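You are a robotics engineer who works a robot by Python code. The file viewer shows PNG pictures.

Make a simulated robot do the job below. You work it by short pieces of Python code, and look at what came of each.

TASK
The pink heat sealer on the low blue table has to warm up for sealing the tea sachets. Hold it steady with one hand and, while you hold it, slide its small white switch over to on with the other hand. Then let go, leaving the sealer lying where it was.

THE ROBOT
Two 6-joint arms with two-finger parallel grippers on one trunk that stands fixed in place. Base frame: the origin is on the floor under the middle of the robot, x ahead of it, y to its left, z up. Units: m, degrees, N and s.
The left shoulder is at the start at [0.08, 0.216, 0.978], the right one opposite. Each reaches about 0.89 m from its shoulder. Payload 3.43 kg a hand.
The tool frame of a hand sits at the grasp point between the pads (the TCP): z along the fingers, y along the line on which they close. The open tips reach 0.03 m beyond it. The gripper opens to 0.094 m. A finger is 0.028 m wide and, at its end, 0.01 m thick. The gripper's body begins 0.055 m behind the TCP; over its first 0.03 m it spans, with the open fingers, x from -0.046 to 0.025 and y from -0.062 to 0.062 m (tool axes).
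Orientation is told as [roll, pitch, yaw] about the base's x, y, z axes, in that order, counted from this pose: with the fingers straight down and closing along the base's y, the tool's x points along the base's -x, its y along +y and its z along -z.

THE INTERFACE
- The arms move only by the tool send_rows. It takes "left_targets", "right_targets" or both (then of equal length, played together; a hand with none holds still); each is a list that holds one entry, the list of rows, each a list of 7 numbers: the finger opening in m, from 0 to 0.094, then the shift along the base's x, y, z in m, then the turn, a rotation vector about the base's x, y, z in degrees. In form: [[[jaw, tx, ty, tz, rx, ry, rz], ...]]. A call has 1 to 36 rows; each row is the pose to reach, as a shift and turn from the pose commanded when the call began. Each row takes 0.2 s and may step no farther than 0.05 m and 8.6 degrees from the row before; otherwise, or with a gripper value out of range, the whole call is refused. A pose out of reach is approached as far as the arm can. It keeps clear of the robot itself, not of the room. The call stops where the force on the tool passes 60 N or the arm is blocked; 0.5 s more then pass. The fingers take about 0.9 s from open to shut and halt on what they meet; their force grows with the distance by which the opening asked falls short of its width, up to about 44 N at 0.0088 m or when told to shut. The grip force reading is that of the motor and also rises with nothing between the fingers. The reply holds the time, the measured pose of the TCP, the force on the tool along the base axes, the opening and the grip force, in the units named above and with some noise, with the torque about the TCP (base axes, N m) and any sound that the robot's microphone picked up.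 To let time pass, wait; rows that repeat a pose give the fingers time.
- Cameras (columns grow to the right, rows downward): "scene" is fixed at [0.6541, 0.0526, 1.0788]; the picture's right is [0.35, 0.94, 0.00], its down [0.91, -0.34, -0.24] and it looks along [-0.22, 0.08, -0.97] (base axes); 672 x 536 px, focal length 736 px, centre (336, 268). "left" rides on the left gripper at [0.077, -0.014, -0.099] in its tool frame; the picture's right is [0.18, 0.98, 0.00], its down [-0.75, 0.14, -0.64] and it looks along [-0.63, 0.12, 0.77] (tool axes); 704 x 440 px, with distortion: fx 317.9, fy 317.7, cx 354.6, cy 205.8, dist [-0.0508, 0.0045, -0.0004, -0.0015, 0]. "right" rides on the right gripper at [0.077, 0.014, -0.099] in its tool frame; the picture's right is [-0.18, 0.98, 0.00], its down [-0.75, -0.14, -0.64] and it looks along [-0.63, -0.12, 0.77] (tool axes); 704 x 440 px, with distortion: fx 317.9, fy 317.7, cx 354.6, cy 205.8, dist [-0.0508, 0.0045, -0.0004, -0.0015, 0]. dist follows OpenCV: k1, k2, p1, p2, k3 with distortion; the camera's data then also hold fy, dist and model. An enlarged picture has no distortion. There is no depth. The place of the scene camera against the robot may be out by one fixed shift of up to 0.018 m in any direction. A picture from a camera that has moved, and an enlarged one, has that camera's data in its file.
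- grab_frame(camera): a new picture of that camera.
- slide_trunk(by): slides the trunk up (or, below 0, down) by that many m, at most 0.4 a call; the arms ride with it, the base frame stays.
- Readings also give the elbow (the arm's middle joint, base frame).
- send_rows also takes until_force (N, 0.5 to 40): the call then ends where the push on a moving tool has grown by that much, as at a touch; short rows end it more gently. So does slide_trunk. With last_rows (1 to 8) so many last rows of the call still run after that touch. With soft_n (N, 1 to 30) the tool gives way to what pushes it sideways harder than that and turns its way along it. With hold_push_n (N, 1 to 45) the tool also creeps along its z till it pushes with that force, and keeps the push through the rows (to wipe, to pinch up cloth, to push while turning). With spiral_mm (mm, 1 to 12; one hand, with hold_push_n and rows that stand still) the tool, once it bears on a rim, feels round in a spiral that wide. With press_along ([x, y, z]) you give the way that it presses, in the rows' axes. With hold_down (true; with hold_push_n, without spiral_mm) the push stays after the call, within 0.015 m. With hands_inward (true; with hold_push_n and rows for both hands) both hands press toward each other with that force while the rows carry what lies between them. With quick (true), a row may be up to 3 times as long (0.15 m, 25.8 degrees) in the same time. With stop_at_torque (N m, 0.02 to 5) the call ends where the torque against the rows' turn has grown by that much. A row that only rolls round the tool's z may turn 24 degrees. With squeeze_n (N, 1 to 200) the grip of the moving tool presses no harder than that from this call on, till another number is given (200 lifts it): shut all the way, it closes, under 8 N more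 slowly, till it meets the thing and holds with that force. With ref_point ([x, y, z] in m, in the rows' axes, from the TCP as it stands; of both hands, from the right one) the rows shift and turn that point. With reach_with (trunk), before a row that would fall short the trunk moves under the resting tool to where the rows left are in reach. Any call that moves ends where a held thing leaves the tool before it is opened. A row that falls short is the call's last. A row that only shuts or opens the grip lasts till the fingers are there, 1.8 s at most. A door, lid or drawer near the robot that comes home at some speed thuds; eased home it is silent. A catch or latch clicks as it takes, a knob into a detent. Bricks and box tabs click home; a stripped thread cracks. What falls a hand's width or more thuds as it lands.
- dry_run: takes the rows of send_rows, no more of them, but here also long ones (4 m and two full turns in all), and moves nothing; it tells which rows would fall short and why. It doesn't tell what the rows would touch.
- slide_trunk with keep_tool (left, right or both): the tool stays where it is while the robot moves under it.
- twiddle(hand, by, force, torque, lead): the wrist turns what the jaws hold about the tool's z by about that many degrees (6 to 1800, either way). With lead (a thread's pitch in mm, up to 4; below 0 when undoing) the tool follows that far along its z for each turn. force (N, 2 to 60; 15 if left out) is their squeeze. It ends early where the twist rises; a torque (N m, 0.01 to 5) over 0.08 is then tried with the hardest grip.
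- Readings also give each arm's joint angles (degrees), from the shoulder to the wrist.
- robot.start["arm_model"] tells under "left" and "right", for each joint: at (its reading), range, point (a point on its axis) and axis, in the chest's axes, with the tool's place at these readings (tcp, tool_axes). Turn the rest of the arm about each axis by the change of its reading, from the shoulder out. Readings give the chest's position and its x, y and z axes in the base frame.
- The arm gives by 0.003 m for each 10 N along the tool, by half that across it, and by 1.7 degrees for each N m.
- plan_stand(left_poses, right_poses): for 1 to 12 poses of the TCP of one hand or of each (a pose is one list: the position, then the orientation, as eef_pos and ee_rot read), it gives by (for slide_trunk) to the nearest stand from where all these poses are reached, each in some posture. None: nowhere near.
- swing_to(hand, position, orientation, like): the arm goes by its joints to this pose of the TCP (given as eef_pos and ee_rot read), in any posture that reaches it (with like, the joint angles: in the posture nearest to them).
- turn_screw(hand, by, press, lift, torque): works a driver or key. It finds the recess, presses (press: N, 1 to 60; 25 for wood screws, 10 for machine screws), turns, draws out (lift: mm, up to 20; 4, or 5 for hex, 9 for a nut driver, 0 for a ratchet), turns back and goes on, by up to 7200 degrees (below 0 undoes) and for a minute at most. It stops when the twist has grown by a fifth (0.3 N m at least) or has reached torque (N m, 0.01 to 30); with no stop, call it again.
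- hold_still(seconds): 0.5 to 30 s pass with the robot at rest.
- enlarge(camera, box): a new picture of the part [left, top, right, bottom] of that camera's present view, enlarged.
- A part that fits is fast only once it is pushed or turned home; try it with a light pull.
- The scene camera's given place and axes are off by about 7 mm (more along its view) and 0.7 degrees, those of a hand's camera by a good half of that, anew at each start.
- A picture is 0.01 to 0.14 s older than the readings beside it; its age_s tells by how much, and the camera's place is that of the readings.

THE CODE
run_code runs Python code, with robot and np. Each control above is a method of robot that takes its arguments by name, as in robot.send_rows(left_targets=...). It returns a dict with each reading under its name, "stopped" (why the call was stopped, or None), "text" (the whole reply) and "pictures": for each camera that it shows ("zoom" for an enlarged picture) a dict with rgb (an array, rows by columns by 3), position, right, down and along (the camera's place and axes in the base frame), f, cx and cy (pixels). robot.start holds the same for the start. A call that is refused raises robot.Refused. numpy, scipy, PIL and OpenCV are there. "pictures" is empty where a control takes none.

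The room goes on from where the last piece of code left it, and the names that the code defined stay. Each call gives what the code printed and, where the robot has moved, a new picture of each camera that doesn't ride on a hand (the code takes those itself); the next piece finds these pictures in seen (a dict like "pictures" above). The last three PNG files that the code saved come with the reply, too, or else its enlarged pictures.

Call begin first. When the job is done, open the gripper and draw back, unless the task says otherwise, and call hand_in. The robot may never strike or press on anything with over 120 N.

Request:
begin()

```text
The code runs in /workdir/runs/start0.
t: 0.0
left_eef_pos: [0.3846, 0.2552, 0.5016]
left_ee_rot: [0.1, 0.0, 0.0]
left_force: [0.6, -0.1, -0.1]
left_ft_torque: [0.0, 0.03, 0.0]
left_gripper_width: 0.094
left_grasp_force: 0.0
left_joint angles: [7.3, -5.9, 0.0, 118.9, 0.0, -112.9, -7.2]
left_elbow: [0.077, 0.2159, 0.6137]
right_eef_pos: [0.4515, -0.0865, 0.4969]
right_ee_rot: [0.0, -0.1, 0.0]
right_force: [-0.8, -0.1, 0.1]
right_ft_torque: [-0.02, -0.01, 0.0]
right_gripper_width: 0.0944
right_grasp_force: 0.0
right_joint angles: [-19.4, 7.6, 0.0, 102.8, 0.0, -110.3, 19.4]
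right_elbow: [0.159, -0.1901, 0.625]
trunk travel left (down, up): [-0.309, 0.531]
chest position: [-0.0001, 0.001, 0.9808]
chest axes: [[1.0, -0.0002, -0.0002], [0.0002, 1.0, 0.0], [0.0002, 0.0, 1.0]]
at 0 s; pictures: scene
```

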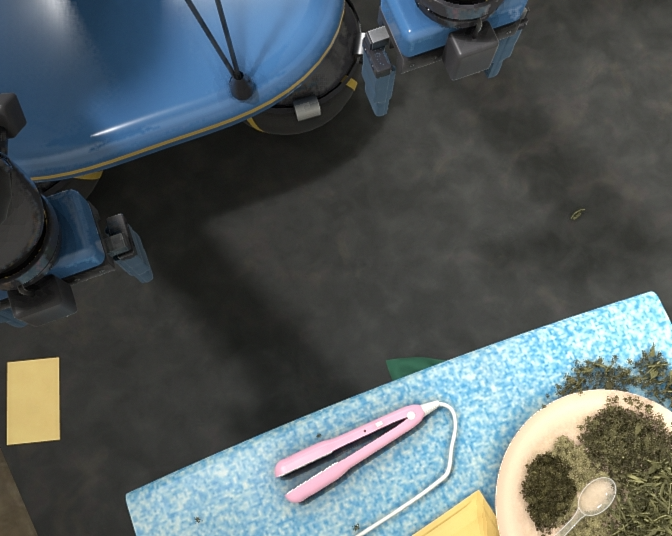

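```python
from PIL import Image
print(robot.start.keys())
print(robot.start['arm_model'])
z=robot.enlarge(camera='scene',box=[260,380,470,520])
p=z['pictures']['zoom']; Image.fromarray(p['rgb']).save('z.png'); print({k:v for k,v in p.items() if k!='rgb'})
for c in ['left','right']:
    r=robot.grab_frame(camera=c); p=r['pictures'][c]; Image.fromarray(p['rgb']).save(c+'.png'); print({k:v for k,v in p.items() if k!='rgb'})
p=robot.start['pictures']['scene'];print({k:v for k,v in p.items() if k!='rgb'})
```

```text
dict_keys(['stopped', 'text', 't', 'left_eef_pos', 'left_ee_rot', 'left_force', 'left_ft_torque', 'left_gripper_width', 'left_grasp_force', 'left_joint angles', 'left_elbow', 'right_eef_pos', 'right_ee_rot', 'right_force', 'right_ft_torque', 'right_gripper_width', 'right_grasp_force', 'right_joint angles', 'right_elbow', 'trunk travel left (down, up)', 'chest position', 'chest axes', 'pictures', 'arm_model'])
{'left': {'at': [7.3, -5.92, 0.0, 118.93, 0.04, -112.92, -7.25], 'range': [[-107.0, 107.0], [-66.0, 124.0], [0.0, 0.0], [2.0, 147.0], [-164.0, 164.0], [-115.0, 115.0], [-172.0, 172.0]], 'point': [[0.0798, 0.2156, 0.0991], [0.0798, 0.2156, -0.0028], [0.0687, 0.2142, -0.1109], [0.0793, 0.2155, -0.3671], [0.1865, 0.2293, -0.3614], [0.3836, 0.2545, -0.277], [0.3837, 0.2545, -0.347]], 'axis': [[-0.0002, 0.0, 1.0], [0.1271, -0.9919, 0.0], [0.0, 0.0, 0.0], [0.1271, -0.9919, 0.0], [-0.9129, -0.1169, -0.391], [0.1268, -0.9919, 0.0007], [-0.0018, 0.0005, 1.0]], 'slides': [False, False, False, False, False, False, False], 'tcp': [0.384, 0.2544, -0.482], 'tool_axes': [[-1.0, -0.0006, -0.0018], [-0.0006, 1.0, -0.0005], [0.0018, -0.0005, -1.0]]}, 'right': {'at': [-19.36, 7.55, 0.0, 102.77, 0.0, -110.32, 19.37], 'range': [[-107.0, 107.0], [-66.0, 124.0], [0.0, 0.0], [2.0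, 147.0], [-164.0, 164.0], [-115.0, 115.0], [-172.0, 172.0]], 'point': [[0.0798, -0.2157, 0.0991], [0.0798, -0.2157, -0.0028], [0.0933, -0.2109, -0.1106], [0.1595, -0.1877, -0.3572], [0.2615, -0.1519, -0.3566], [0.4525, -0.0847, -0.2816], [0.4526, -0.0847, -0.3516]], 'axis': [[0.0002, 0.0, -1.0], [0.3314, -0.9435, 0.0], [0.0, 0.0, 0.0], [0.3314, -0.9435, 0.0], [0.8847, 0.3108, 0.3474], [0.3314, -0.9435, 0.0], [0.0001, 0.0, -1.0]], 'slides': [False, False, False, False, False, False, False], 'tcp': [0.4526, -0.0847, -0.4866], 'tool_axes': [[-1.0, 0.0002, -0.0001], [0.0002, 1.0, 0.0], [0.0001, 0.0, -1.0]]}}
{'position': array([0.6541, 0.0526, 1.0788]), 'right': array([0.3531, 0.9356, 0.    ]), 'down': array([ 0.9092, -0.3431, -0.2359]), 'along': array([-0.2208,  0.0833, -0.9718]), 'f': 2356.2, 'cx': 243.2, 'cy': -314.4, 'age_s': 0.044}
{'position': array([0.3072, 0.2399, 0.6024]), 'right': array([-0.1856,  0.9826,  0.    ]), 'down': array([0.7529, 0.1422, 0.6425]), 'along': array([ 0.6314,  0.1193, -0.7663]), 'f': 317.9, 'cx': 354.6, 'cy': 205.8, 'fy': 317.7, 'dist': array([-0.0508,  0.0045, -0.0004, -0.0015,  0.    ]), 'model': 'radial', 'age_s': 0.024}
{'position': array([ 0.3758, -0.0698,  0.5977]), 'right': array([ 1.842e-01,  9.829e-01, -5.000e-04]), 'down': array([ 0.7543, -0.141 ,  0.6411]), 'along': array([ 0.6301, -0.1185, -0.7674]), 'f': 317.9, 'cx': 354.6, 'cy': 205.8, 'fy': 317.7, 'dist': array([-0.0508,  0.0045, -0.0004, -0.0015,  0.    ]), 'model': 'radial', 'age_s': 0.035}
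{'position': array([0.6541, 0.0526, 1.0788]), 'right': array([0.3531, 0.9356, 0.    ]), 'down': array([ 0.9092, -0.3431, -0.2359]), 'along': array([-0.2208,  0.0833, -0.9718]), 'f': 736.3, 'cx': 336.0, 'cy': 268.0, 'age_s': 0.044}
at 0 s; pictures: z.png, left.png, right.png
```

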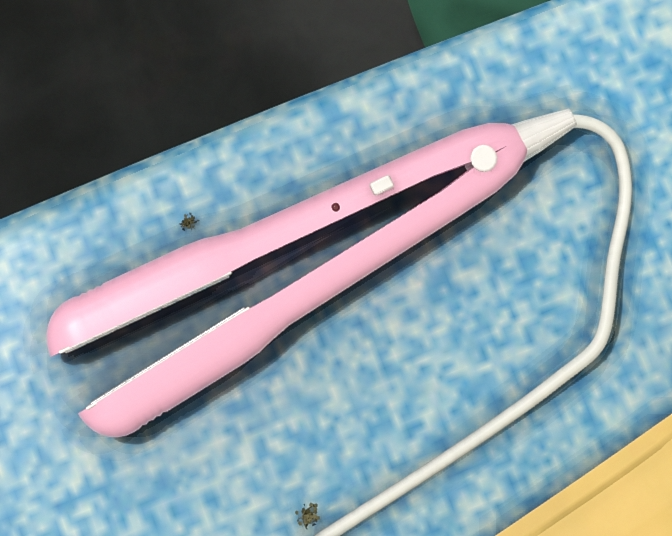

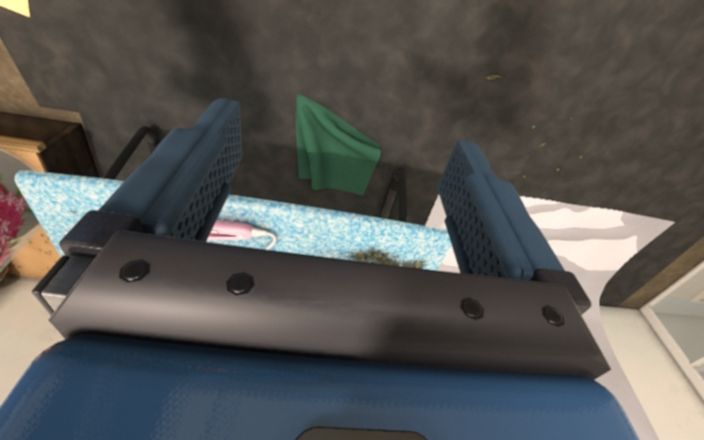

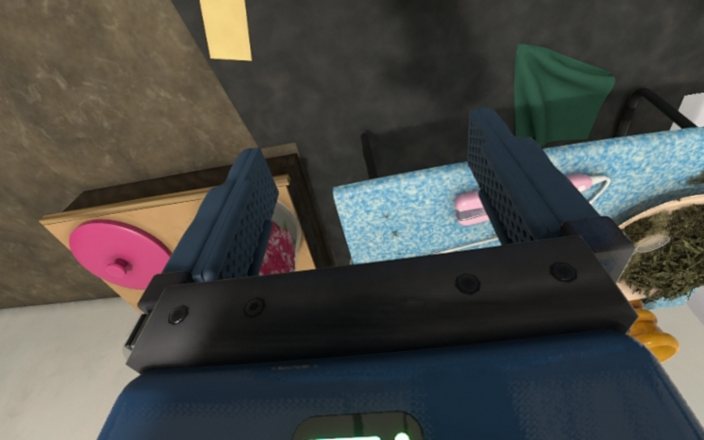

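```python
import cv2
def cam(p): return {k:v for k,v in p.items() if k!='rgb'}
def ray(p,u,v):
    fy=p.get('fy',p['f'])
    if p.get('dist') is not None and np.any(p['dist']):
        K=np.array([[p['f'],0,p['cx']],[0,fy,p['cy']],[0,0,1]])
        x,y=cv2.undistortPoints(np.array([[[u,v]]],float),K,np.array(p['dist'],float))[0,0]
    else:
        x=(u-p['cx'])/p['f']; y=(v-p['cy'])/fy
    d=np.array(p['right'])*x+np.array(p['down'])*y+np.array(p['along'])
    return np.array(p['position']),d/np.linalg.norm(d)
def atz(p,u,v,z):
    o,d=ray(p,u,v); return o+d*(z-o[2])/d[2]
def tri(*rs):
    A=np.zeros((3,3));b=np.zeros(3)
    for o,d in rs:
        M=np.eye(3)-np.outer(d,d);A+=M;b+=M@o
    x=np.linalg.solve(A,b)
    return x,[float(np.linalg.norm(np.cross(x-o,d))) for o,d in rs]
def proj(p,X):
    d=np.array(X)-p['position']; c=np.array([d@p['right'],d@p['down'],d@p['along']])
    x,y=c[0]/c[2],c[1]/c[2]
    if p.get('dist') is not None:
        k1,k2,p1,p2,k3=p['dist']; r2=x*x+y*y; s=1+k1*r2+k2*r2*r2
        x,y=x*s+2*p1*x*y+p2*(r2+2*x*x),y*s+p1*(r2+2*y*y)+2*p2*x*y
    return np.array([p['cx']+p['f']*x,p['cy']+p.get('fy',p['f'])*y])
def zoom(c,box,name):
    p=robot.enlarge(camera=c,box=box)['pictures']['zoom']; Image.fromarray(p['rgb']).save(name); return p
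def grab(c,name=None):
    p=robot.grab_frame(camera=c)['pictures'][c]; Image.fromarray(p['rgb']).save(name or c+'.png'); return p
z0=z['pictures']['zoom']
zs=zoom('scene',[345,395,425,455],'zs.png')
zl=zoom('left',[180,195,300,270],'zl.png')
zr=zoom('right',[440,140,640,265],'zr.png')
```

```text
at 0 s; pictures: zs.png, zl.png, zr.png
```

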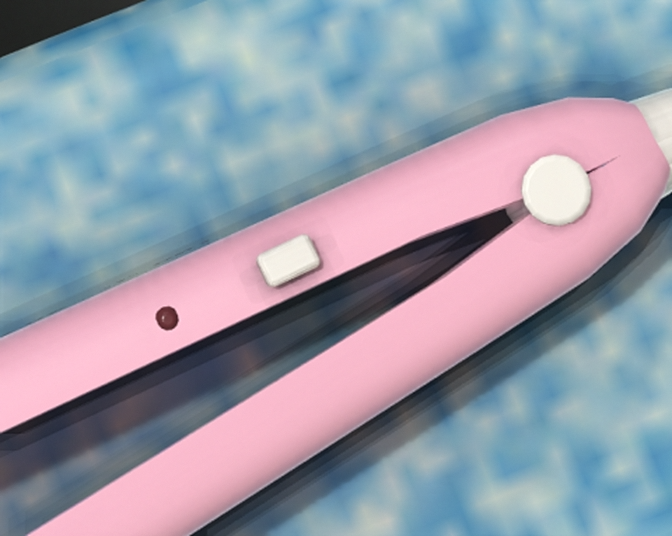

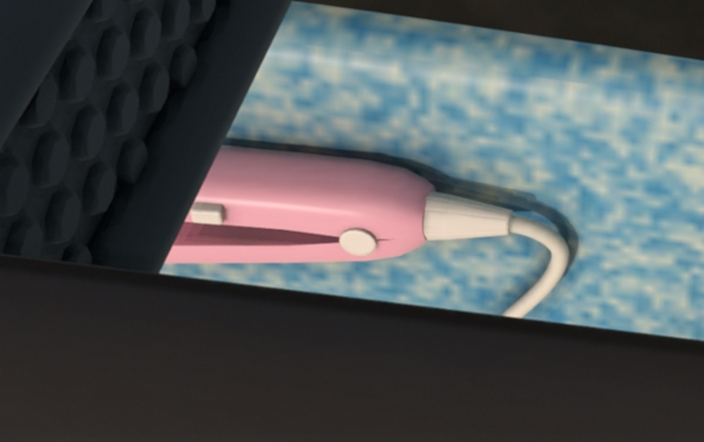

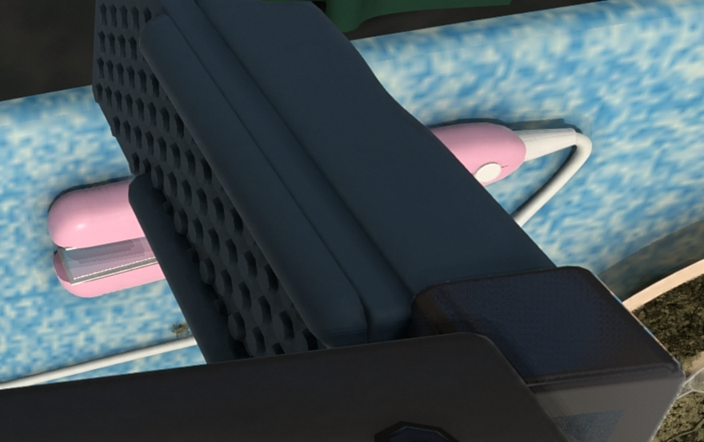

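```python
print(tri(ray(zs,557,189),ray(zl,357,241),ray(zr,487,173)))
print(tri(ray(zs,557,189),ray(zl,357,241)))
print(tri(ray(zl,357,241),ray(zr,487,173)))
print('sw',tri(ray(zs,288,259),ray(zl,205,213)))
print('boot end',tri(ray(z0,573,118),ray(zl,512,223),ray(zr,574,138)))
for zz in [0.25,0.28]:
  for n,uv in dict(hinge=(483,157),sw=(381,185),led=(336,207),tipA=(52,340),tipB=(88,420),boot=(520,140),edge1=(0,217),edge2=(550,0)).items():
    print(zz,n,atz(z0,*uv,zz).round(4))
```

```text
(array([0.64509009, 0.14495416, 0.29940421]), [0.01073561478951061, 0.004412783249473755, 0.011120922648831634])
(array([0.65256285, 0.13920742, 0.28666163]), [0.0009962074409970276, 0.0009962074409970466])
(array([0.63092437, 0.14732013, 0.31033214]), [0.002598190810660658, 0.0025981908106605506])
sw (array([0.6485909 , 0.10410027, 0.28762528]), [0.0007342474102802434, 0.0007342474102801449])
boot end (array([0.64324606, 0.17857727, 0.28907421]), [0.0109857072171875, 0.004412086678485527, 0.011093766921927827])
0.25 hinge [0.6517 0.142  0.25  ]
0.25 sw [0.6481 0.1056 0.25  ]
0.25 led [0.6495 0.0884 0.25  ]
0.25 tipA [ 0.6565 -0.0176  0.25  ]
0.25 tipB [ 0.6853 -0.015   0.25  ]
0.25 boot [0.6509 0.1561 0.25  ]
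0.25 edge1 [ 0.6119 -0.0207  0.25  ]
0.25 edge2 [0.6099 0.1842 0.25  ]
0.28 hinge [0.6518 0.1387 0.28  ]
0.28 sw [0.6483 0.1036 0.28  ]
0.28 led [0.6497 0.0871 0.28  ]
0.28 tipA [ 0.6565 -0.0151  0.28  ]
0.28 tipB [ 0.6842 -0.0126  0.28  ]
0.28 boot [0.651  0.1524 0.28  ]
0.28 edge1 [ 0.6134 -0.018   0.28  ]
0.28 edge2 [0.6115 0.1795 0.28  ]
at 0 s; pictures: none, as the robot has not moved
```

```python
from scipy.spatial.transform import Rotation as Rot
R0=np.diag([-1.,1,-1])
def Rof(rpy): return Rot.from_euler('xyz',rpy,degrees=True).as_matrix()@R0
def rpyof(R): return Rot.from_matrix(R@R0.T).as_euler('xyz',degrees=True)
def Rm(*seq):
    # sequence of (axis,deg) about base axes, applied in order
    R=R0.copy()
    for a,d in seq: R=Rot.from_euler(a,d,degrees=True).as_matrix()@R
    return R
for tl in [0,15,30]:
    Rr=Rm(('z',90),('x',tl)); Rl=Rm(('z',-90),('x',-tl))
    print(Rr[:,2],Rl[:,2])
    r=robot.plan_stand(left_poses=[[0.648,0.11,0.31,*rpyof(Rl)],[0.648,0.11,0.40,*rpyof(Rl)]],right_poses=[[0.65,0.01,0.29,*rpyof(Rr)],[0.65,0.01,0.38,*rpyof(Rr)]])
    print(tl,r['text'])
```

```text
[ 0.  0. -1.] [ 0.  0. -1.]
0 by: None
[ 0.          0.25881905 -0.96592583] [ 0.         -0.25881905 -0.96592583]
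15 by: None
[ 0.         0.5       -0.8660254] [ 0.        -0.5       -0.8660254]
30 by: None
at 0 s; pictures: scene
```

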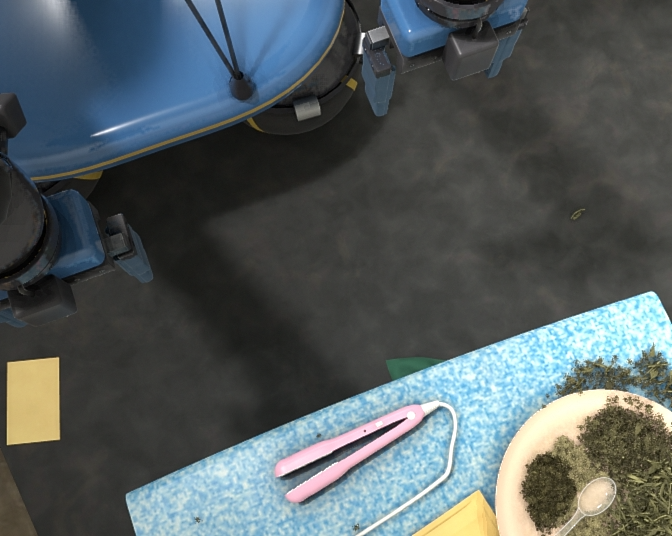

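```python
for hand,pos,sg in [('left',[0.648,0.11,0.31],-1),('right',[0.65,0.01,0.29],1)]:
  for yaw in [0,90]:
    for tl in [0,20]:
      for fw in [0,15,30]:
        R=Rm(('z',sg*yaw),('x',sg*tl),('y',-fw))
        try:
            r=robot.plan_stand(**{hand+'_poses':[[*pos,*rpyof(R)]]})
            print(hand,yaw,tl,fw,R[:,2].round(2),r['text'])
        except Exception as e: print(e)
```

```text
left 0 0 0 [ 0.  0. -1.] by: -0.3
left 0 0 15 [ 0.26  0.   -0.97] by: -0.3
left 0 0 30 [ 0.5   0.   -0.87] by: -0.3
left 0 20 0 [ 0.   -0.34 -0.94] by: -0.3
left 0 20 15 [ 0.24 -0.34 -0.91] by: -0.3
left 0 20 30 [ 0.47 -0.34 -0.81] by: -0.3
left 90 0 0 [ 0.  0. -1.] by: -0.3
left 90 0 15 [ 0.26  0.   -0.97] by: -0.3
left 90 0 30 [ 0.5   0.   -0.87] by: -0.3
left 90 20 0 [ 0.   -0.34 -0.94] by: -0.3
left 90 20 15 [ 0.24 -0.34 -0.91] by: -0.3
left 90 20 30 [ 0.47 -0.34 -0.81] by: -0.3
right 0 0 0 [ 0.  0. -1.] by: -0.3
right 0 0 15 [ 0.26  0.   -0.97] by: -0.3
right 0 0 30 [ 0.5   0.   -0.87] by: -0.3
right 0 20 0 [ 0.    0.34 -0.94] by: -0.3
right 0 20 15 [ 0.24  0.34 -0.91] by: -0.3
right 0 20 30 [ 0.47  0.34 -0.81] by: -0.3
right 90 0 0 [ 0.  0. -1.] by: -0.3
right 90 0 15 [ 0.26  0.   -0.97] by: -0.3
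right 90 0 30 [ 0.5   0.   -0.87] by: -0.3
right 90 20 0 [ 0.    0.34 -0.94] by: -0.3
right 90 20 15 [ 0.24  0.34 -0.91] by: -0.3
right 90 20 30 [ 0.47  0.34 -0.81] by: -0.3
at 0 s; pictures: scene
```

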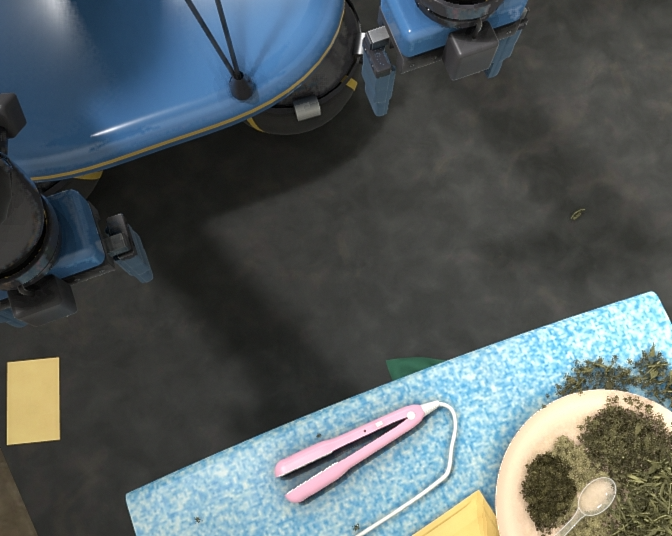

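```python
import time
t0=time.time()
for yaw in [0,90]:
  for tl in [0,20,35]:
    for fw in [0,20]:
        Rr=Rm(('z',yaw),('x',tl),('y',-fw)); Rl=Rm(('z',-yaw),('x',-tl),('y',-fw))
        r=robot.plan_stand(left_poses=[[0.648,0.11,0.31,*rpyof(Rl)]],right_poses=[[0.65,0.01,0.29,*rpyof(Rr)]])
        print(yaw,tl,fw,r['text'])
for hand,pos,sg in [('left',[0.648,0.11,0.40],-1),('right',[0.65,0.01,0.38],1)]:
  for tl in [0,20]:
      for fw in [0,15,30]:
        R=Rm(('z',sg*90),('x',sg*tl),('y',-fw))
        r=robot.plan_stand(**{hand+'_poses':[[*pos,*rpyof(R)]]})
        print(hand,tl,fw,R[:,2].round(2),r['text'])
print(time.time()-t0)
```

```text
0 0 0 by: -0.3
0 0 20 by: -0.3
0 20 0 by: -0.3
0 20 20 by: -0.3
0 35 0 by: -0.3
0 35 20 by: -0.3
90 0 0 by: -0.3
90 0 20 by: -0.3
90 20 0 by: -0.3
90 20 20 by: -0.3
90 35 0 by: -0.3
90 35 20 by: -0.3
left 0 0 [ 0.  0. -1.] by: -0.2
left 0 15 [ 0.26  0.   -0.97] by: -0.3
left 0 30 [ 0.5   0.   -0.87] by: -0.2
left 20 0 [ 0.   -0.34 -0.94] by: -0.2
left 20 15 [ 0.24 -0.34 -0.91] by: -0.3
left 20 30 [ 0.47 -0.34 -0.81] by: -0.2
right 0 0 [ 0.  0. -1.] by: -0.3
right 0 15 [ 0.26  0.   -0.97] by: -0.3
right 0 30 [ 0.5   0.   -0.87] by: -0.3
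right 20 0 [ 0.    0.34 -0.94] by: -0.3
right 20 15 [ 0.24  0.34 -0.91] by: -0.3
right 20 30 [ 0.47  0.34 -0.81] by: -0.2
3.236893653869629
at 0 s; pictures: scene
```

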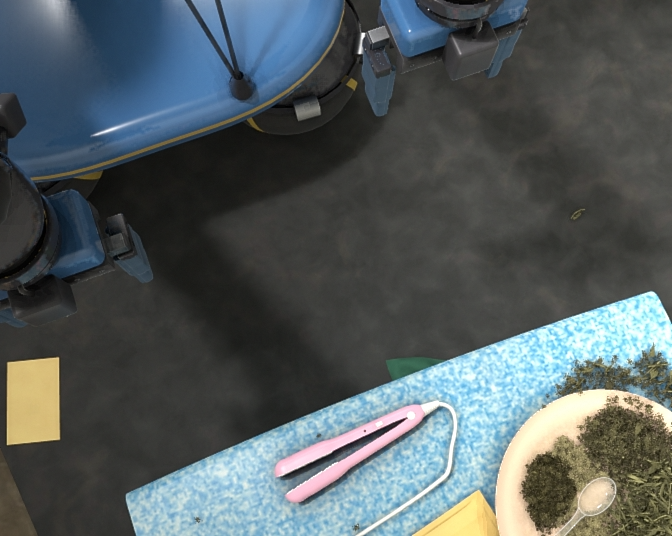

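```python
S={'r':robot.start}
def upd(r):
    if 'left_eef_pos' in r: S['r']=r
    return r
def pose(h): 
    r=S['r']; return np.array(r[h+'_eef_pos'],float),Rof(r[h+'_ee_rot'])
def show(r=None):
    r=r or S['r']
    print('t',r['t'],'stopped',r['stopped'],'chest',r.get('chest position'))
    for h in ['left','right']:
        print(' ',h,r[h+'_eef_pos'],r[h+'_ee_rot'],'F',r[h+'_force'],'T',r[h+'_ft_torque'],'w',r[h+'_gripper_width'],'g',r[h+'_grasp_force'],'q',r[h+'_joint angles'])
JAW={'left':0.094,'right':0.094}
def mkrows(tg,step=0.025,astep=6,nmin=1):
    d={};n=nmin
    for h,(p,R,j) in tg.items():
        p0,Rc=pose(h)
        dp=np.zeros(3) if p is None else np.array(p)-p0
        rv=np.zeros(3) if R is None else Rot.from_matrix(R@Rc.T).as_rotvec(degrees=True)
        d[h]=(dp,rv,JAW[h] if j is None else j)
        n=max(n,int(np.ceil(np.linalg.norm(dp)/step)),int(np.ceil(np.linalg.norm(rv)/astep)))
    return {h+'_targets':[[[float(j),*(dp*(i+1)/n).tolist(),*(rv*(i+1)/n).tolist()] for i in range(n)]] for h,(dp,rv,j) in d.items()}
def go(tg,step=0.025,astep=6,nmin=1,**kw):
    rows=mkrows(tg,step,astep,nmin)
    r=upd(robot.send_rows(**rows,**kw))
    for h,(p,R,j) in tg.items():
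        if j is not None: JAW[h]=j
    return r
def dry(tg,**kw):
    r=robot.dry_run(**mkrows(tg,**kw)); print(r['text']); return r
tg={'left':([0.52,0.22,0.52],Rm(('y',-40)),None),'right':([0.52,-0.12,0.52],Rm(('y',-40)),None)}
dry(tg)
```

```text
every row is in reach
at 0 s; pictures: scene
```

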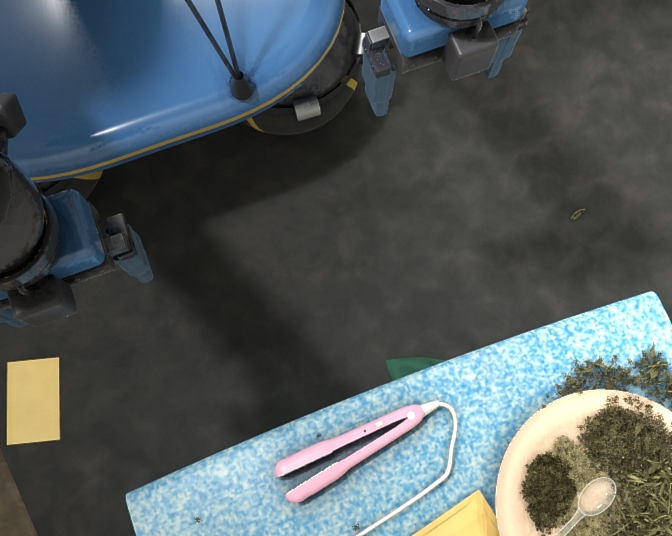

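```python
tg={'left':([0.57,0.22,0.54],Rm(('y',-35)),None),'right':([0.57,-0.12,0.54],Rm(('y',-35)),None)}
dry(tg)
r=go(tg); show()
pl=grab('left'); pr=grab('right')
```

```text
every row is in reach
t 2.9 stopped None chest [-0.0001, 0.001, 0.9808]
  left [0.5691, 0.2202, 0.5387] [-0.3, -34.9, 0.3] F [-0.3, 1.2, 0.3] T [0.02, 0.01, 0.01] w 0.094 g 0.1 q [0.7, 4.2, 0.0, 108.0, 0.5, -77.2, -0.6]
  right [0.5712, -0.1188, 0.5365] [0.0, -34.8, 0.2] F [0.2, -0.3, 0.4] T [0.01, 0.0, 0.02] w 0.0944 g 0.0 q [-14.6, 6.5, 0.0, 104.9, -8.5, -77.5, 13.8]
at 3 s; pictures: scene, left.png, right.png
```

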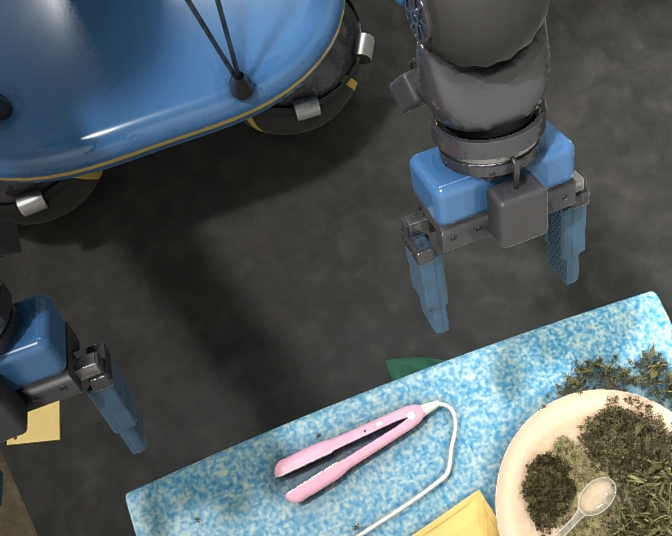

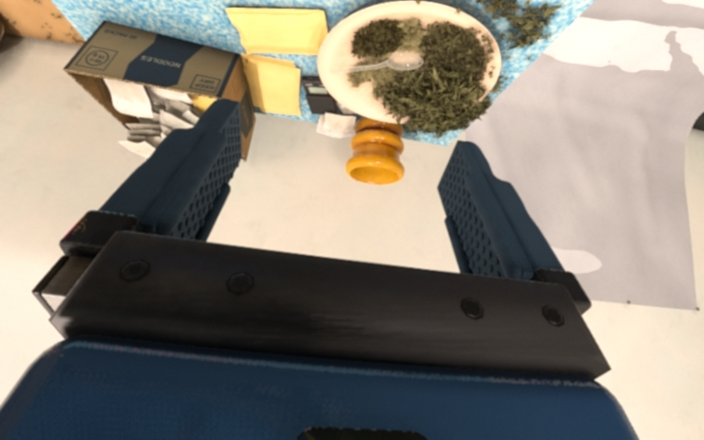

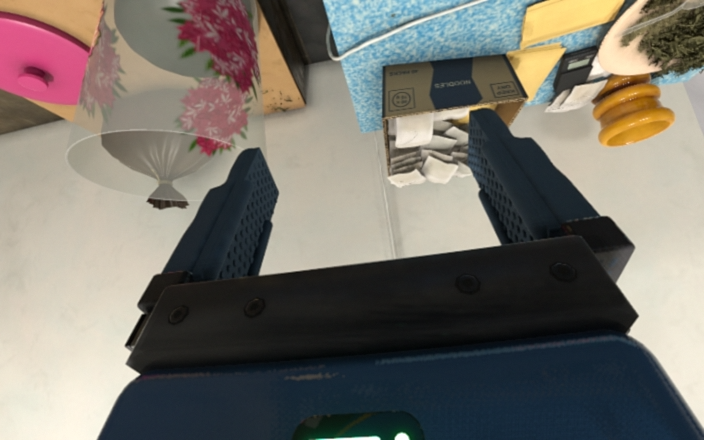

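```python
for zz in [0.25,0.35,0.45,0.5]:
    print(zz,'jar rim r',atz(pr,265,140,zz).round(3),'near',atz(pr,165,130,zz).round(3),'box',atz(pr,385,68,zz).round(3),atz(pr,385,118,zz).round(3))
pr1=pr;pl1=pl
r=upd(robot.slide_trunk(by=-0.10)); show()
r=upd(robot.slide_trunk(by=-0.17,keep_tool='both')); show()
pl=grab('left'); pr=grab('right')
```

```text
0.25 jar rim r [ 1.015 -0.345  0.25 ] near [ 0.914 -0.498  0.25 ] box [ 0.864 -0.086  0.25 ] [ 1.011 -0.095  0.25 ]
0.35 jar rim r [ 0.842 -0.271  0.35 ] near [ 0.772 -0.378  0.35 ] box [ 0.738 -0.091  0.35 ] [ 0.839 -0.097  0.35 ]
0.45 jar rim r [ 0.669 -0.197  0.45 ] near [ 0.63  -0.257  0.45 ] box [ 0.611 -0.097  0.45 ] [ 0.667 -0.1    0.45 ]
0.5 jar rim r [ 0.583 -0.16   0.5  ] near [ 0.559 -0.196  0.5  ] box [ 0.547 -0.099  0.5  ] [ 0.582 -0.102  0.5  ]
t 4.6 stopped None chest [0.0005, 0.0003, 0.8813]
  left [0.5689, 0.2202, 0.4392] [-0.2, -35.0, 0.2] F [0.2, 0.0, 0.0] T [-0.02, 0.02, -0.02] w 0.094 g 0.0 q [0.7, 4.2, 0.0, 107.9, 0.5, -77.2, -0.6]
  right [0.5717, -0.1189, 0.4383] [0.0, -35.0, 0.1] F [0.1, 0.6, 0.0] T [-0.04, 0.03, -0.02] w 0.0944 g 0.0 q [-14.5, 6.6, 0.0, 104.9, -8.4, -77.6, 13.7]
t 7.7 stopped None chest [-0.0004, 0.0, 0.711]
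  left [0.5686, 0.2203, 0.4393] [-0.2, -35.0, 0.2] F [-0.5, -0.3, 0.3] T [-0.02, -0.02, -0.01] w 0.094 g 0.1 q [0.8, 18.2, 0.0, 124.3, 0.5, -107.5, -0.3]
  right [0.5715, -0.119, 0.4381] [0.0, -35.0, 0.1] F [0.9, -0.5, 0.4] T [0.02, 0.01, 0.0] w 0.0944 g 0.0 q [-14.6, 20.0, 0.0, 121.0, -8.6, -106.8, 9.4]
at 8 s; pictures: scene, left.png, right.png
```

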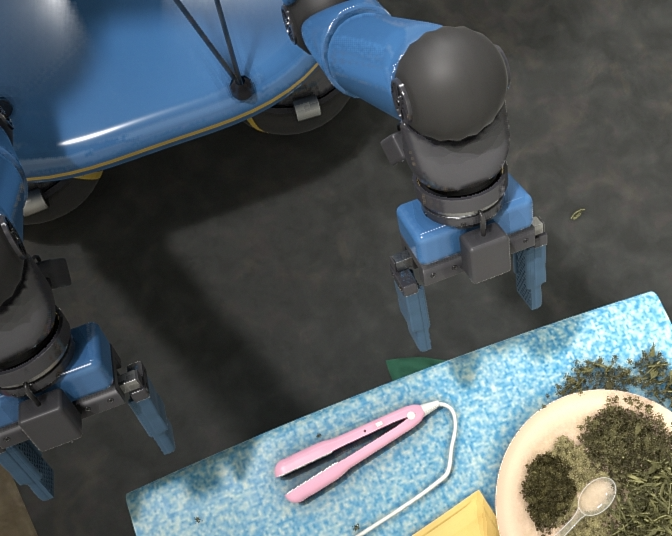

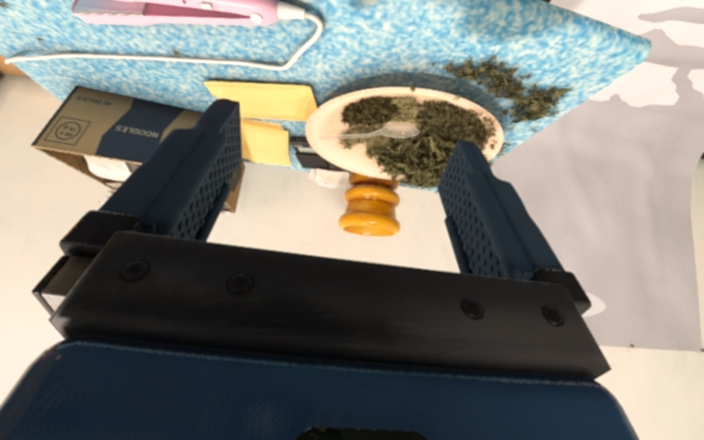

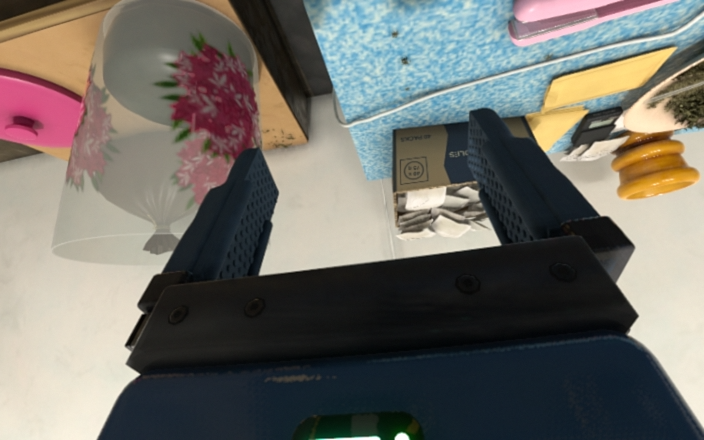

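```python
print('jar rim left',tri(ray(pr1,67,158),ray(pr,52,248)))
print('jar knot',tri(ray(pr1,168,203),ray(pr,160,245)))
print('box top corner',tri(ray(pr1,384,118),ray(pr,392,192)),'bottom',tri(ray(pr1,384,66),ray(pr,392,130)))
tg={'left':([0.635,0.115,0.36],Rm(('y',-15)),None)}
dry(tg)
```

```text
jar rim left (array([ 0.70938432, -0.44650958,  0.40359979]), [0.0002695096328418266, 0.0002695096328418042])
jar knot (array([ 1.07261062, -0.61777743,  0.3302124 ]), [0.005347857860273813, 0.005347857860273936])
box top corner (array([ 0.81073678, -0.10100867,  0.36623385]), [0.001853753303494742, 0.001853753303494782]) bottom (array([ 0.82002894, -0.08990217,  0.28140603]), [0.0014662818347296411, 0.0014662818347296479])
every row is in reach
at 8 s; pictures: scene
```

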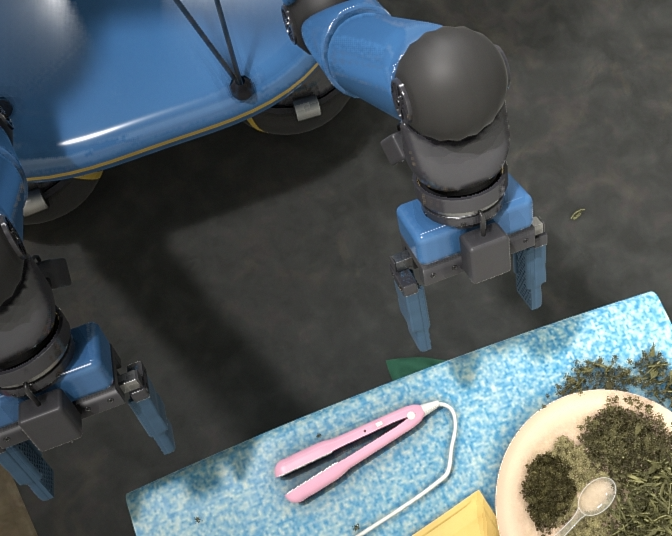

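```python
tg={'left':([0.63,0.115,0.375],Rm(('y',-12)),None)}
dry(tg)
r=go(tg); show()
plA=grab('left')
uv=proj(plA,[0.64,0.105,0.305]);print(uv)
zA=zoom('left',[int(uv[0]-80),max(0,int(uv[1]-50)),int(uv[0]+80),max(0,int(uv[1]-50))+100],'zA.png')
```

```text
every row is in reach
t 9.5 stopped None chest [-0.0003, 0.0, 0.7109]
  left [0.6299, 0.1139, 0.3758] [-0.2, -12.3, 0.0] F [-0.2, -0.4, 0.2] T [-0.02, -0.01, 0.0] w 0.094 g 0.0 q [-11.2, 33.8, 0.0, 89.9, -2.4, -111.7, 10.0]
  right [0.5721, -0.1182, 0.4385] [0.0, -35.0, 0.1] F [0.1, 0.0, -0.2] T [0.03, 0.0, 0.01] w 0.0944 g 0.1 q [-14.6, 19.9, 0.0, 121.0, -8.6, -106.7, 9.4]
[338.39162518 104.14359954]
at 10 s; pictures: scene, left.png, zA.png
```

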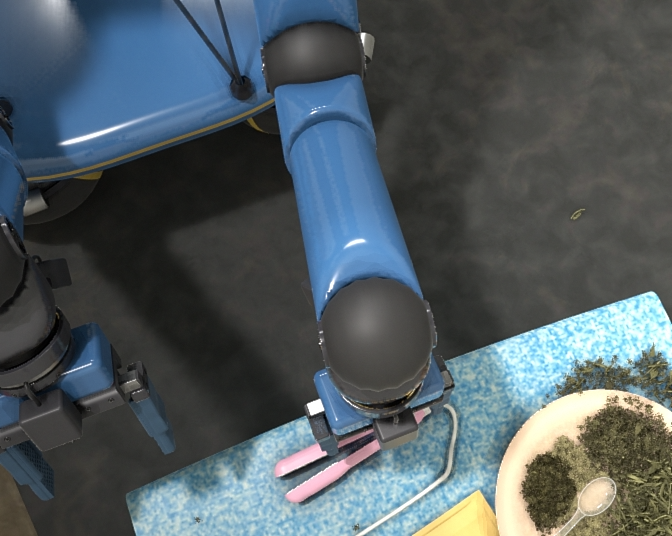

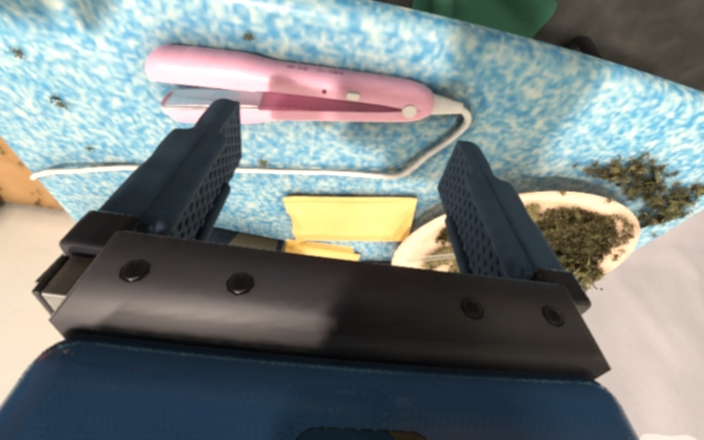

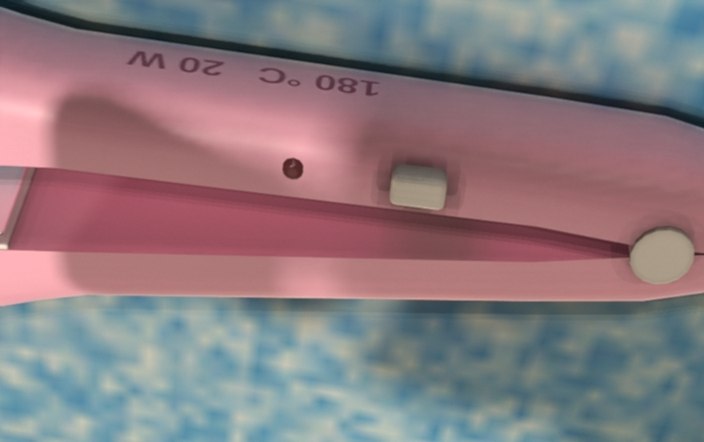

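```python
zA2=zoom('left',[315,70,395,120],'zA2.png')
zA3=zoom('left',[135,20,335,145],'zA3.png')
tg={'left':([0.665,0.10,0.365],Rm(('y',-5)),None)}
dry(tg)
```

```text
every row is in reach
at 10 s; pictures: scene, zA2.png, zA3.png
```

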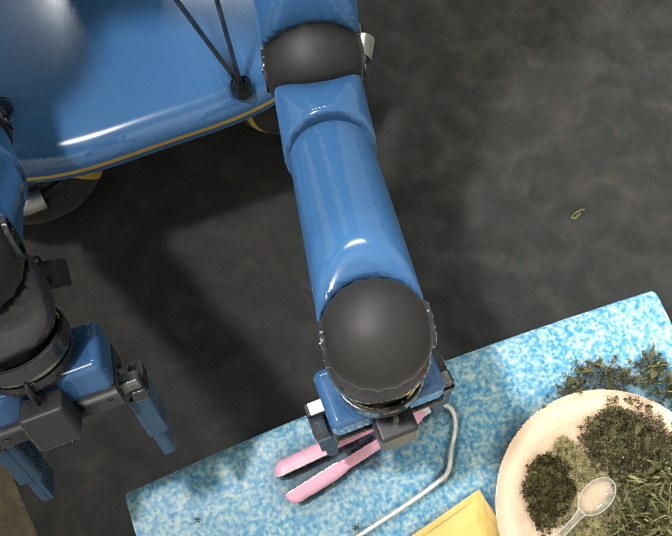

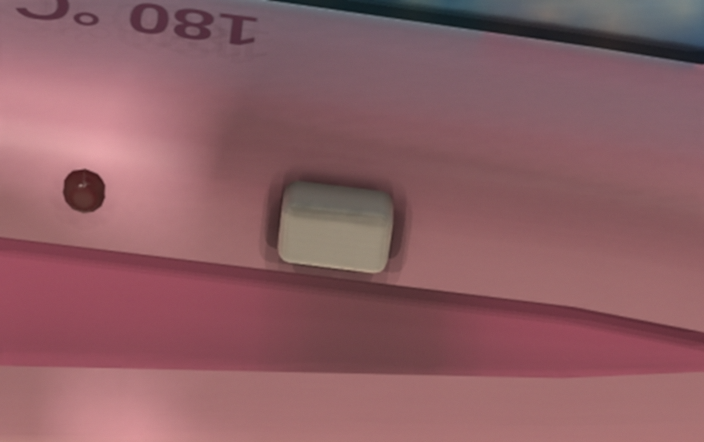

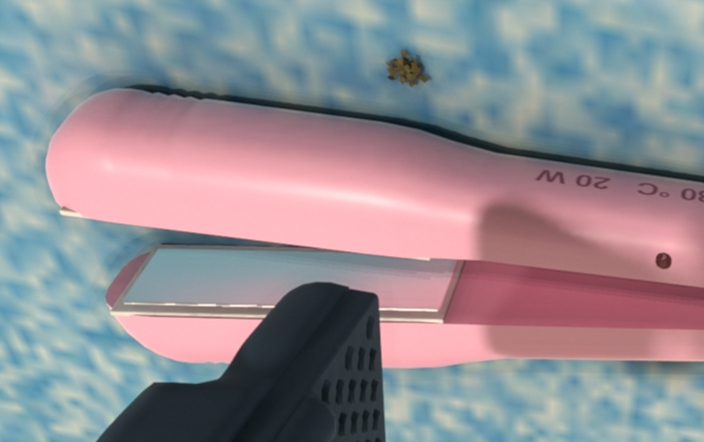

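```python
Rl=Rm(('z',-90),('x',-15),('y',-8))
tg={'left':([0.64,0.12,0.375],Rl,None)}
d=dry(tg)
if 'every row' in d['text']:
    r=go(tg); show()
    plB=grab('left')
    uv=proj(plB,[0.64,0.105,0.305]);print(uv)
    zB=zoom('left',[int(uv[0]-80),max(0,int(uv[1]-50)),int(uv[0]+80),max(0,int(uv[1]-50))+100],'zB.png')
```

```text
every row is in reach
t 13.1 stopped None chest [-0.0003, 0.0, 0.7109]
  left [0.6404, 0.1211, 0.3738] [8.2, -14.9, -92.3] F [0.5, -0.3, -0.9] T [-0.02, 0.02, 0.03] w 0.094 g 0.2 q [-4.5, 36.0, 0.0, 84.8, 15.4, -110.8, -80.0]
  right [0.5722, -0.1183, 0.4383] [0.0, -35.0, 0.1] F [-0.2, -0.1, 0.0] T [0.01, -0.04, 0.03] w 0.0944 g 0.1 q [-14.5, 19.9, 0.0, 121.0, -8.6, -106.7, 9.4]
[335.87044817 113.01983416]
at 13 s; pictures: scene, left.png, zB.png
```

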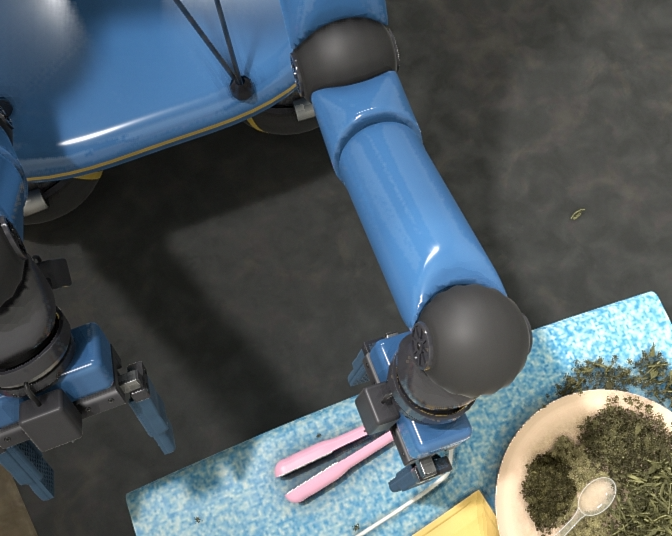

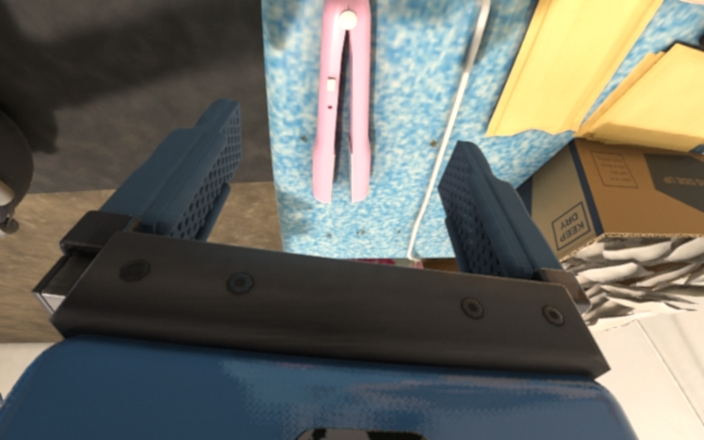

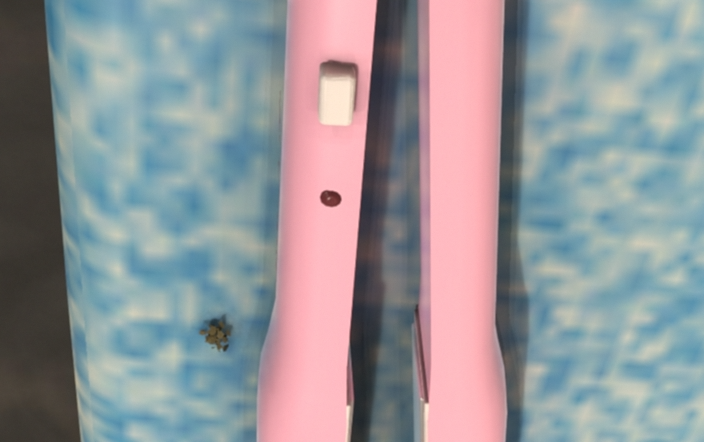

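```python
print('led',tri(ray(zA2,84,190),ray(zB,331,198)))
print('sw top',tri(ray(zA2,333,243),ray(zB,337,100)))
print('crumb',tri(ray(zA3,407,68),ray(zB,216,334)))
print('hinge',tri(ray(zA,661,256),ray(plB,347.5,20)))
zB2=zoom('left',[295,62,375,112],'zB2.png')
zB3=zoom('left',[260,120,420,220],'zB3.png')
zB4=zoom('left',[270,0,430,100],'zB4.png')
```

```text
led (array([0.63957853, 0.09702788, 0.2924861 ]), [0.002020987753136884, 0.002020987753136786])
sw top (array([0.63850547, 0.1139199 , 0.29471605]), [0.0022053515577519335, 0.0022053515577518876])
crumb (array([0.62586475, 0.04984355, 0.27152828]), [0.002015513763429244, 0.0020155137634290813])
hinge (array([0.64222948, 0.14912682, 0.29291234]), [0.0022852684577103727, 0.00228526845771046])
at 13 s; pictures: zB2.png, zB3.png, zB4.png
```

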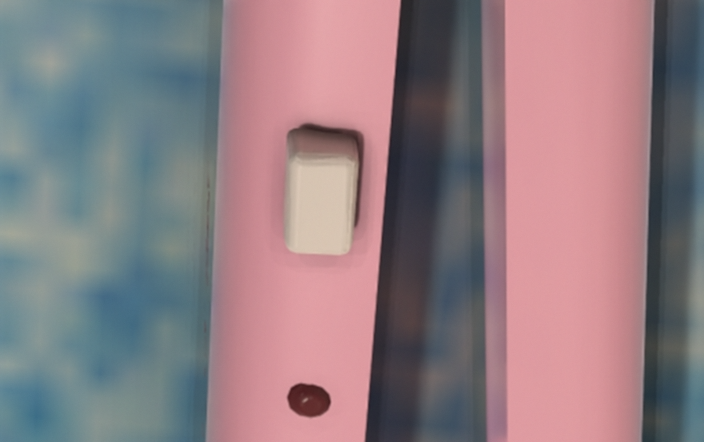

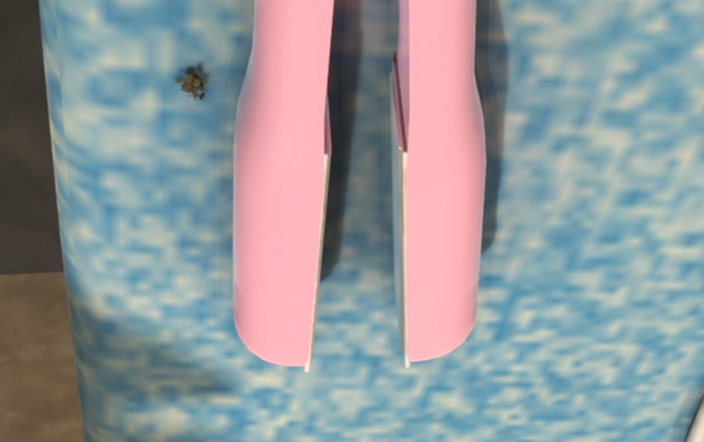

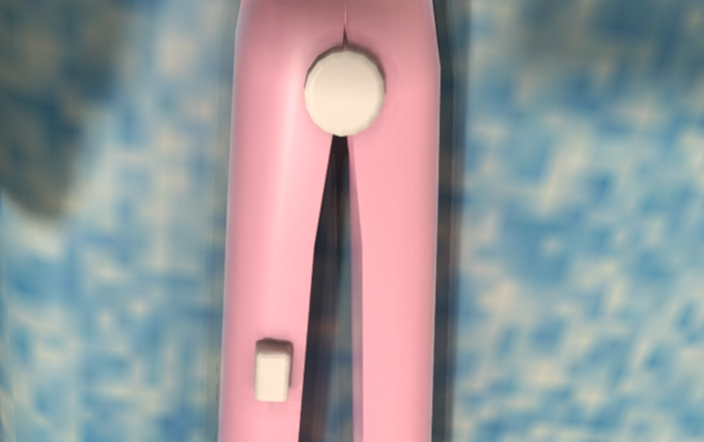

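```python
f1=zoom('scene',[115,380,205,465],'f1.png')
f2=zoom('right',[170,130,330,230],'f2.png')
f3=zoom('right',[430,90,590,190],'f3.png')
```

```text
at 13 s; pictures: f1.png, f2.png, f3.png
```

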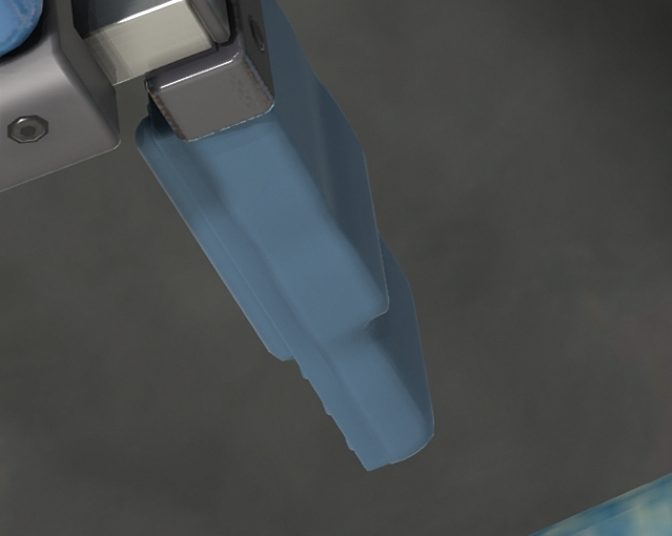

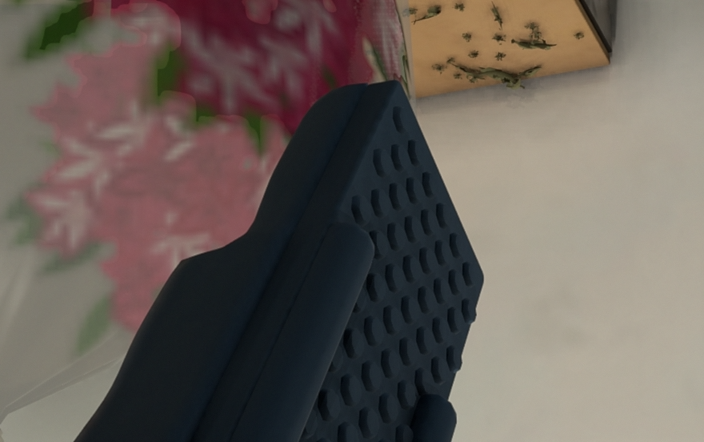

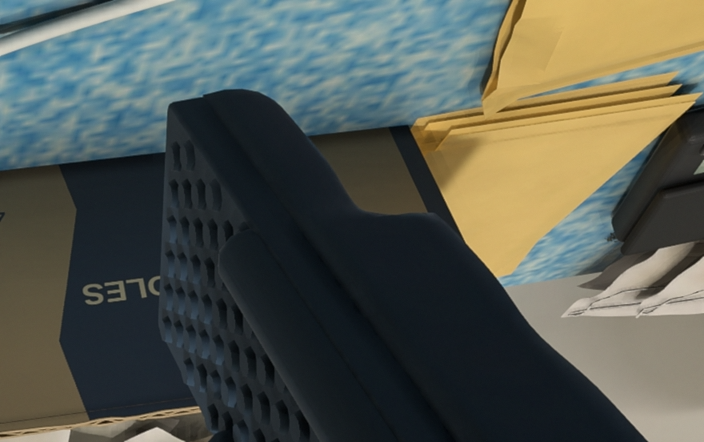

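```python
def tool_pt(p,h,u,v,yy,st=None):
    P,R=st or pose(h)
    o,d=ray(p,u,v); o=R.T@(o-P); d=R.T@d
    return (o+d*(yy-o[1])/d[1]).round(4)
print(tool_pt(f2,'right',400,80,-0.0472),tool_pt(f2,'right',484,278,-0.0472))
print(tool_pt(f3,'right',168,103,0.0472),tool_pt(f3,'right',160,335,0.0472))
g2=zoom('left',[160,85,320,185],'g2.png')
g3=zoom('left',[400,125,560,225],'g3.png')
stB=pose('left')
```

```text
[ 0.0064 -0.0472  0.0435] [-0.0236 -0.0472  0.0434]
[0.0246 0.0472 0.0076] [0.0018 0.0472 0.0064]
at 13 s; pictures: g2.png, g3.png
```

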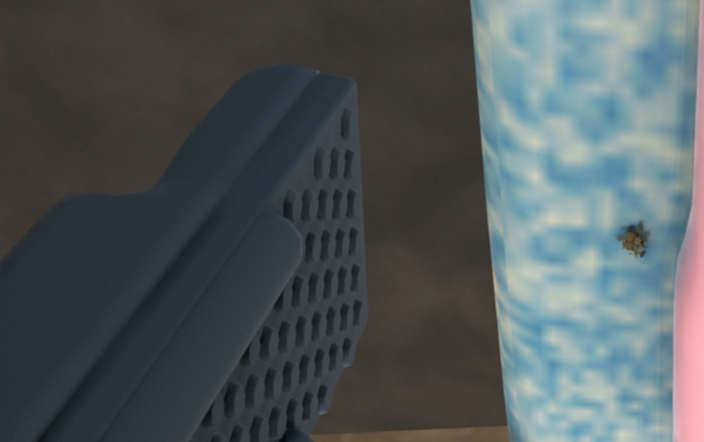

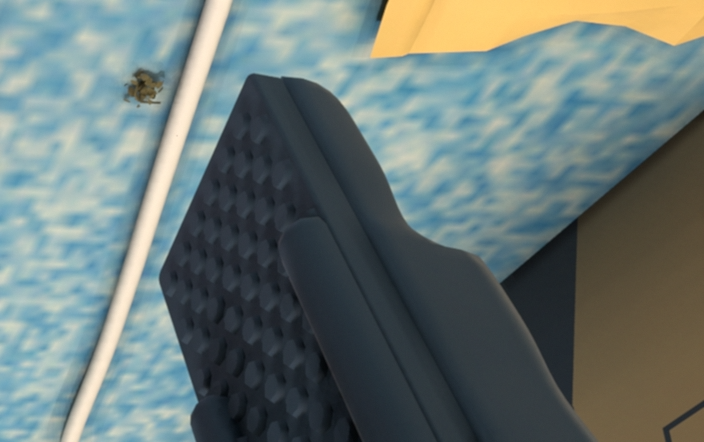

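```python
def pair(pa,uva,pb,uvb,h,w,st=None):
    P,R=st or pose(h)
    o,da=ray(pa,*uva); _,db=ray(pb,*uvb); o=R.T@(o-P); da=R.T@da; db=R.T@db
    s,res,_,_=np.linalg.lstsq(np.c_[-da,db],np.array([0,w,0]),rcond=None)
    return (o+s[0]*da).round(4),(o+s[1]*db).round(4)
print('R near',pair(f2,(400,80),f3,(168,103),'right',0.0944))
print('R far',pair(f2,(484,278),f3,(160,335),'right',0.0944))
print('L near',pair(g2,(356,80),g3,(248,74),'left',0.094))
print('L far',pair(g2,(368,322),g3,(160,277),'left',0.094))
```

```text
R near (array([ 0.0136, -0.0408,  0.0288]), array([0.0141, 0.0536, 0.0291]))
R far (array([-0.0131, -0.0407,  0.0285]), array([-0.0136,  0.0537,  0.0282]))
L near (array([ 0.0195, -0.05  ,  0.0257]), array([0.0192, 0.044 , 0.0256]))
L far (array([-0.0072, -0.0499,  0.0255]), array([-0.0072,  0.0441,  0.0255]))
at 13 s; pictures: none, as the robot has not moved
```

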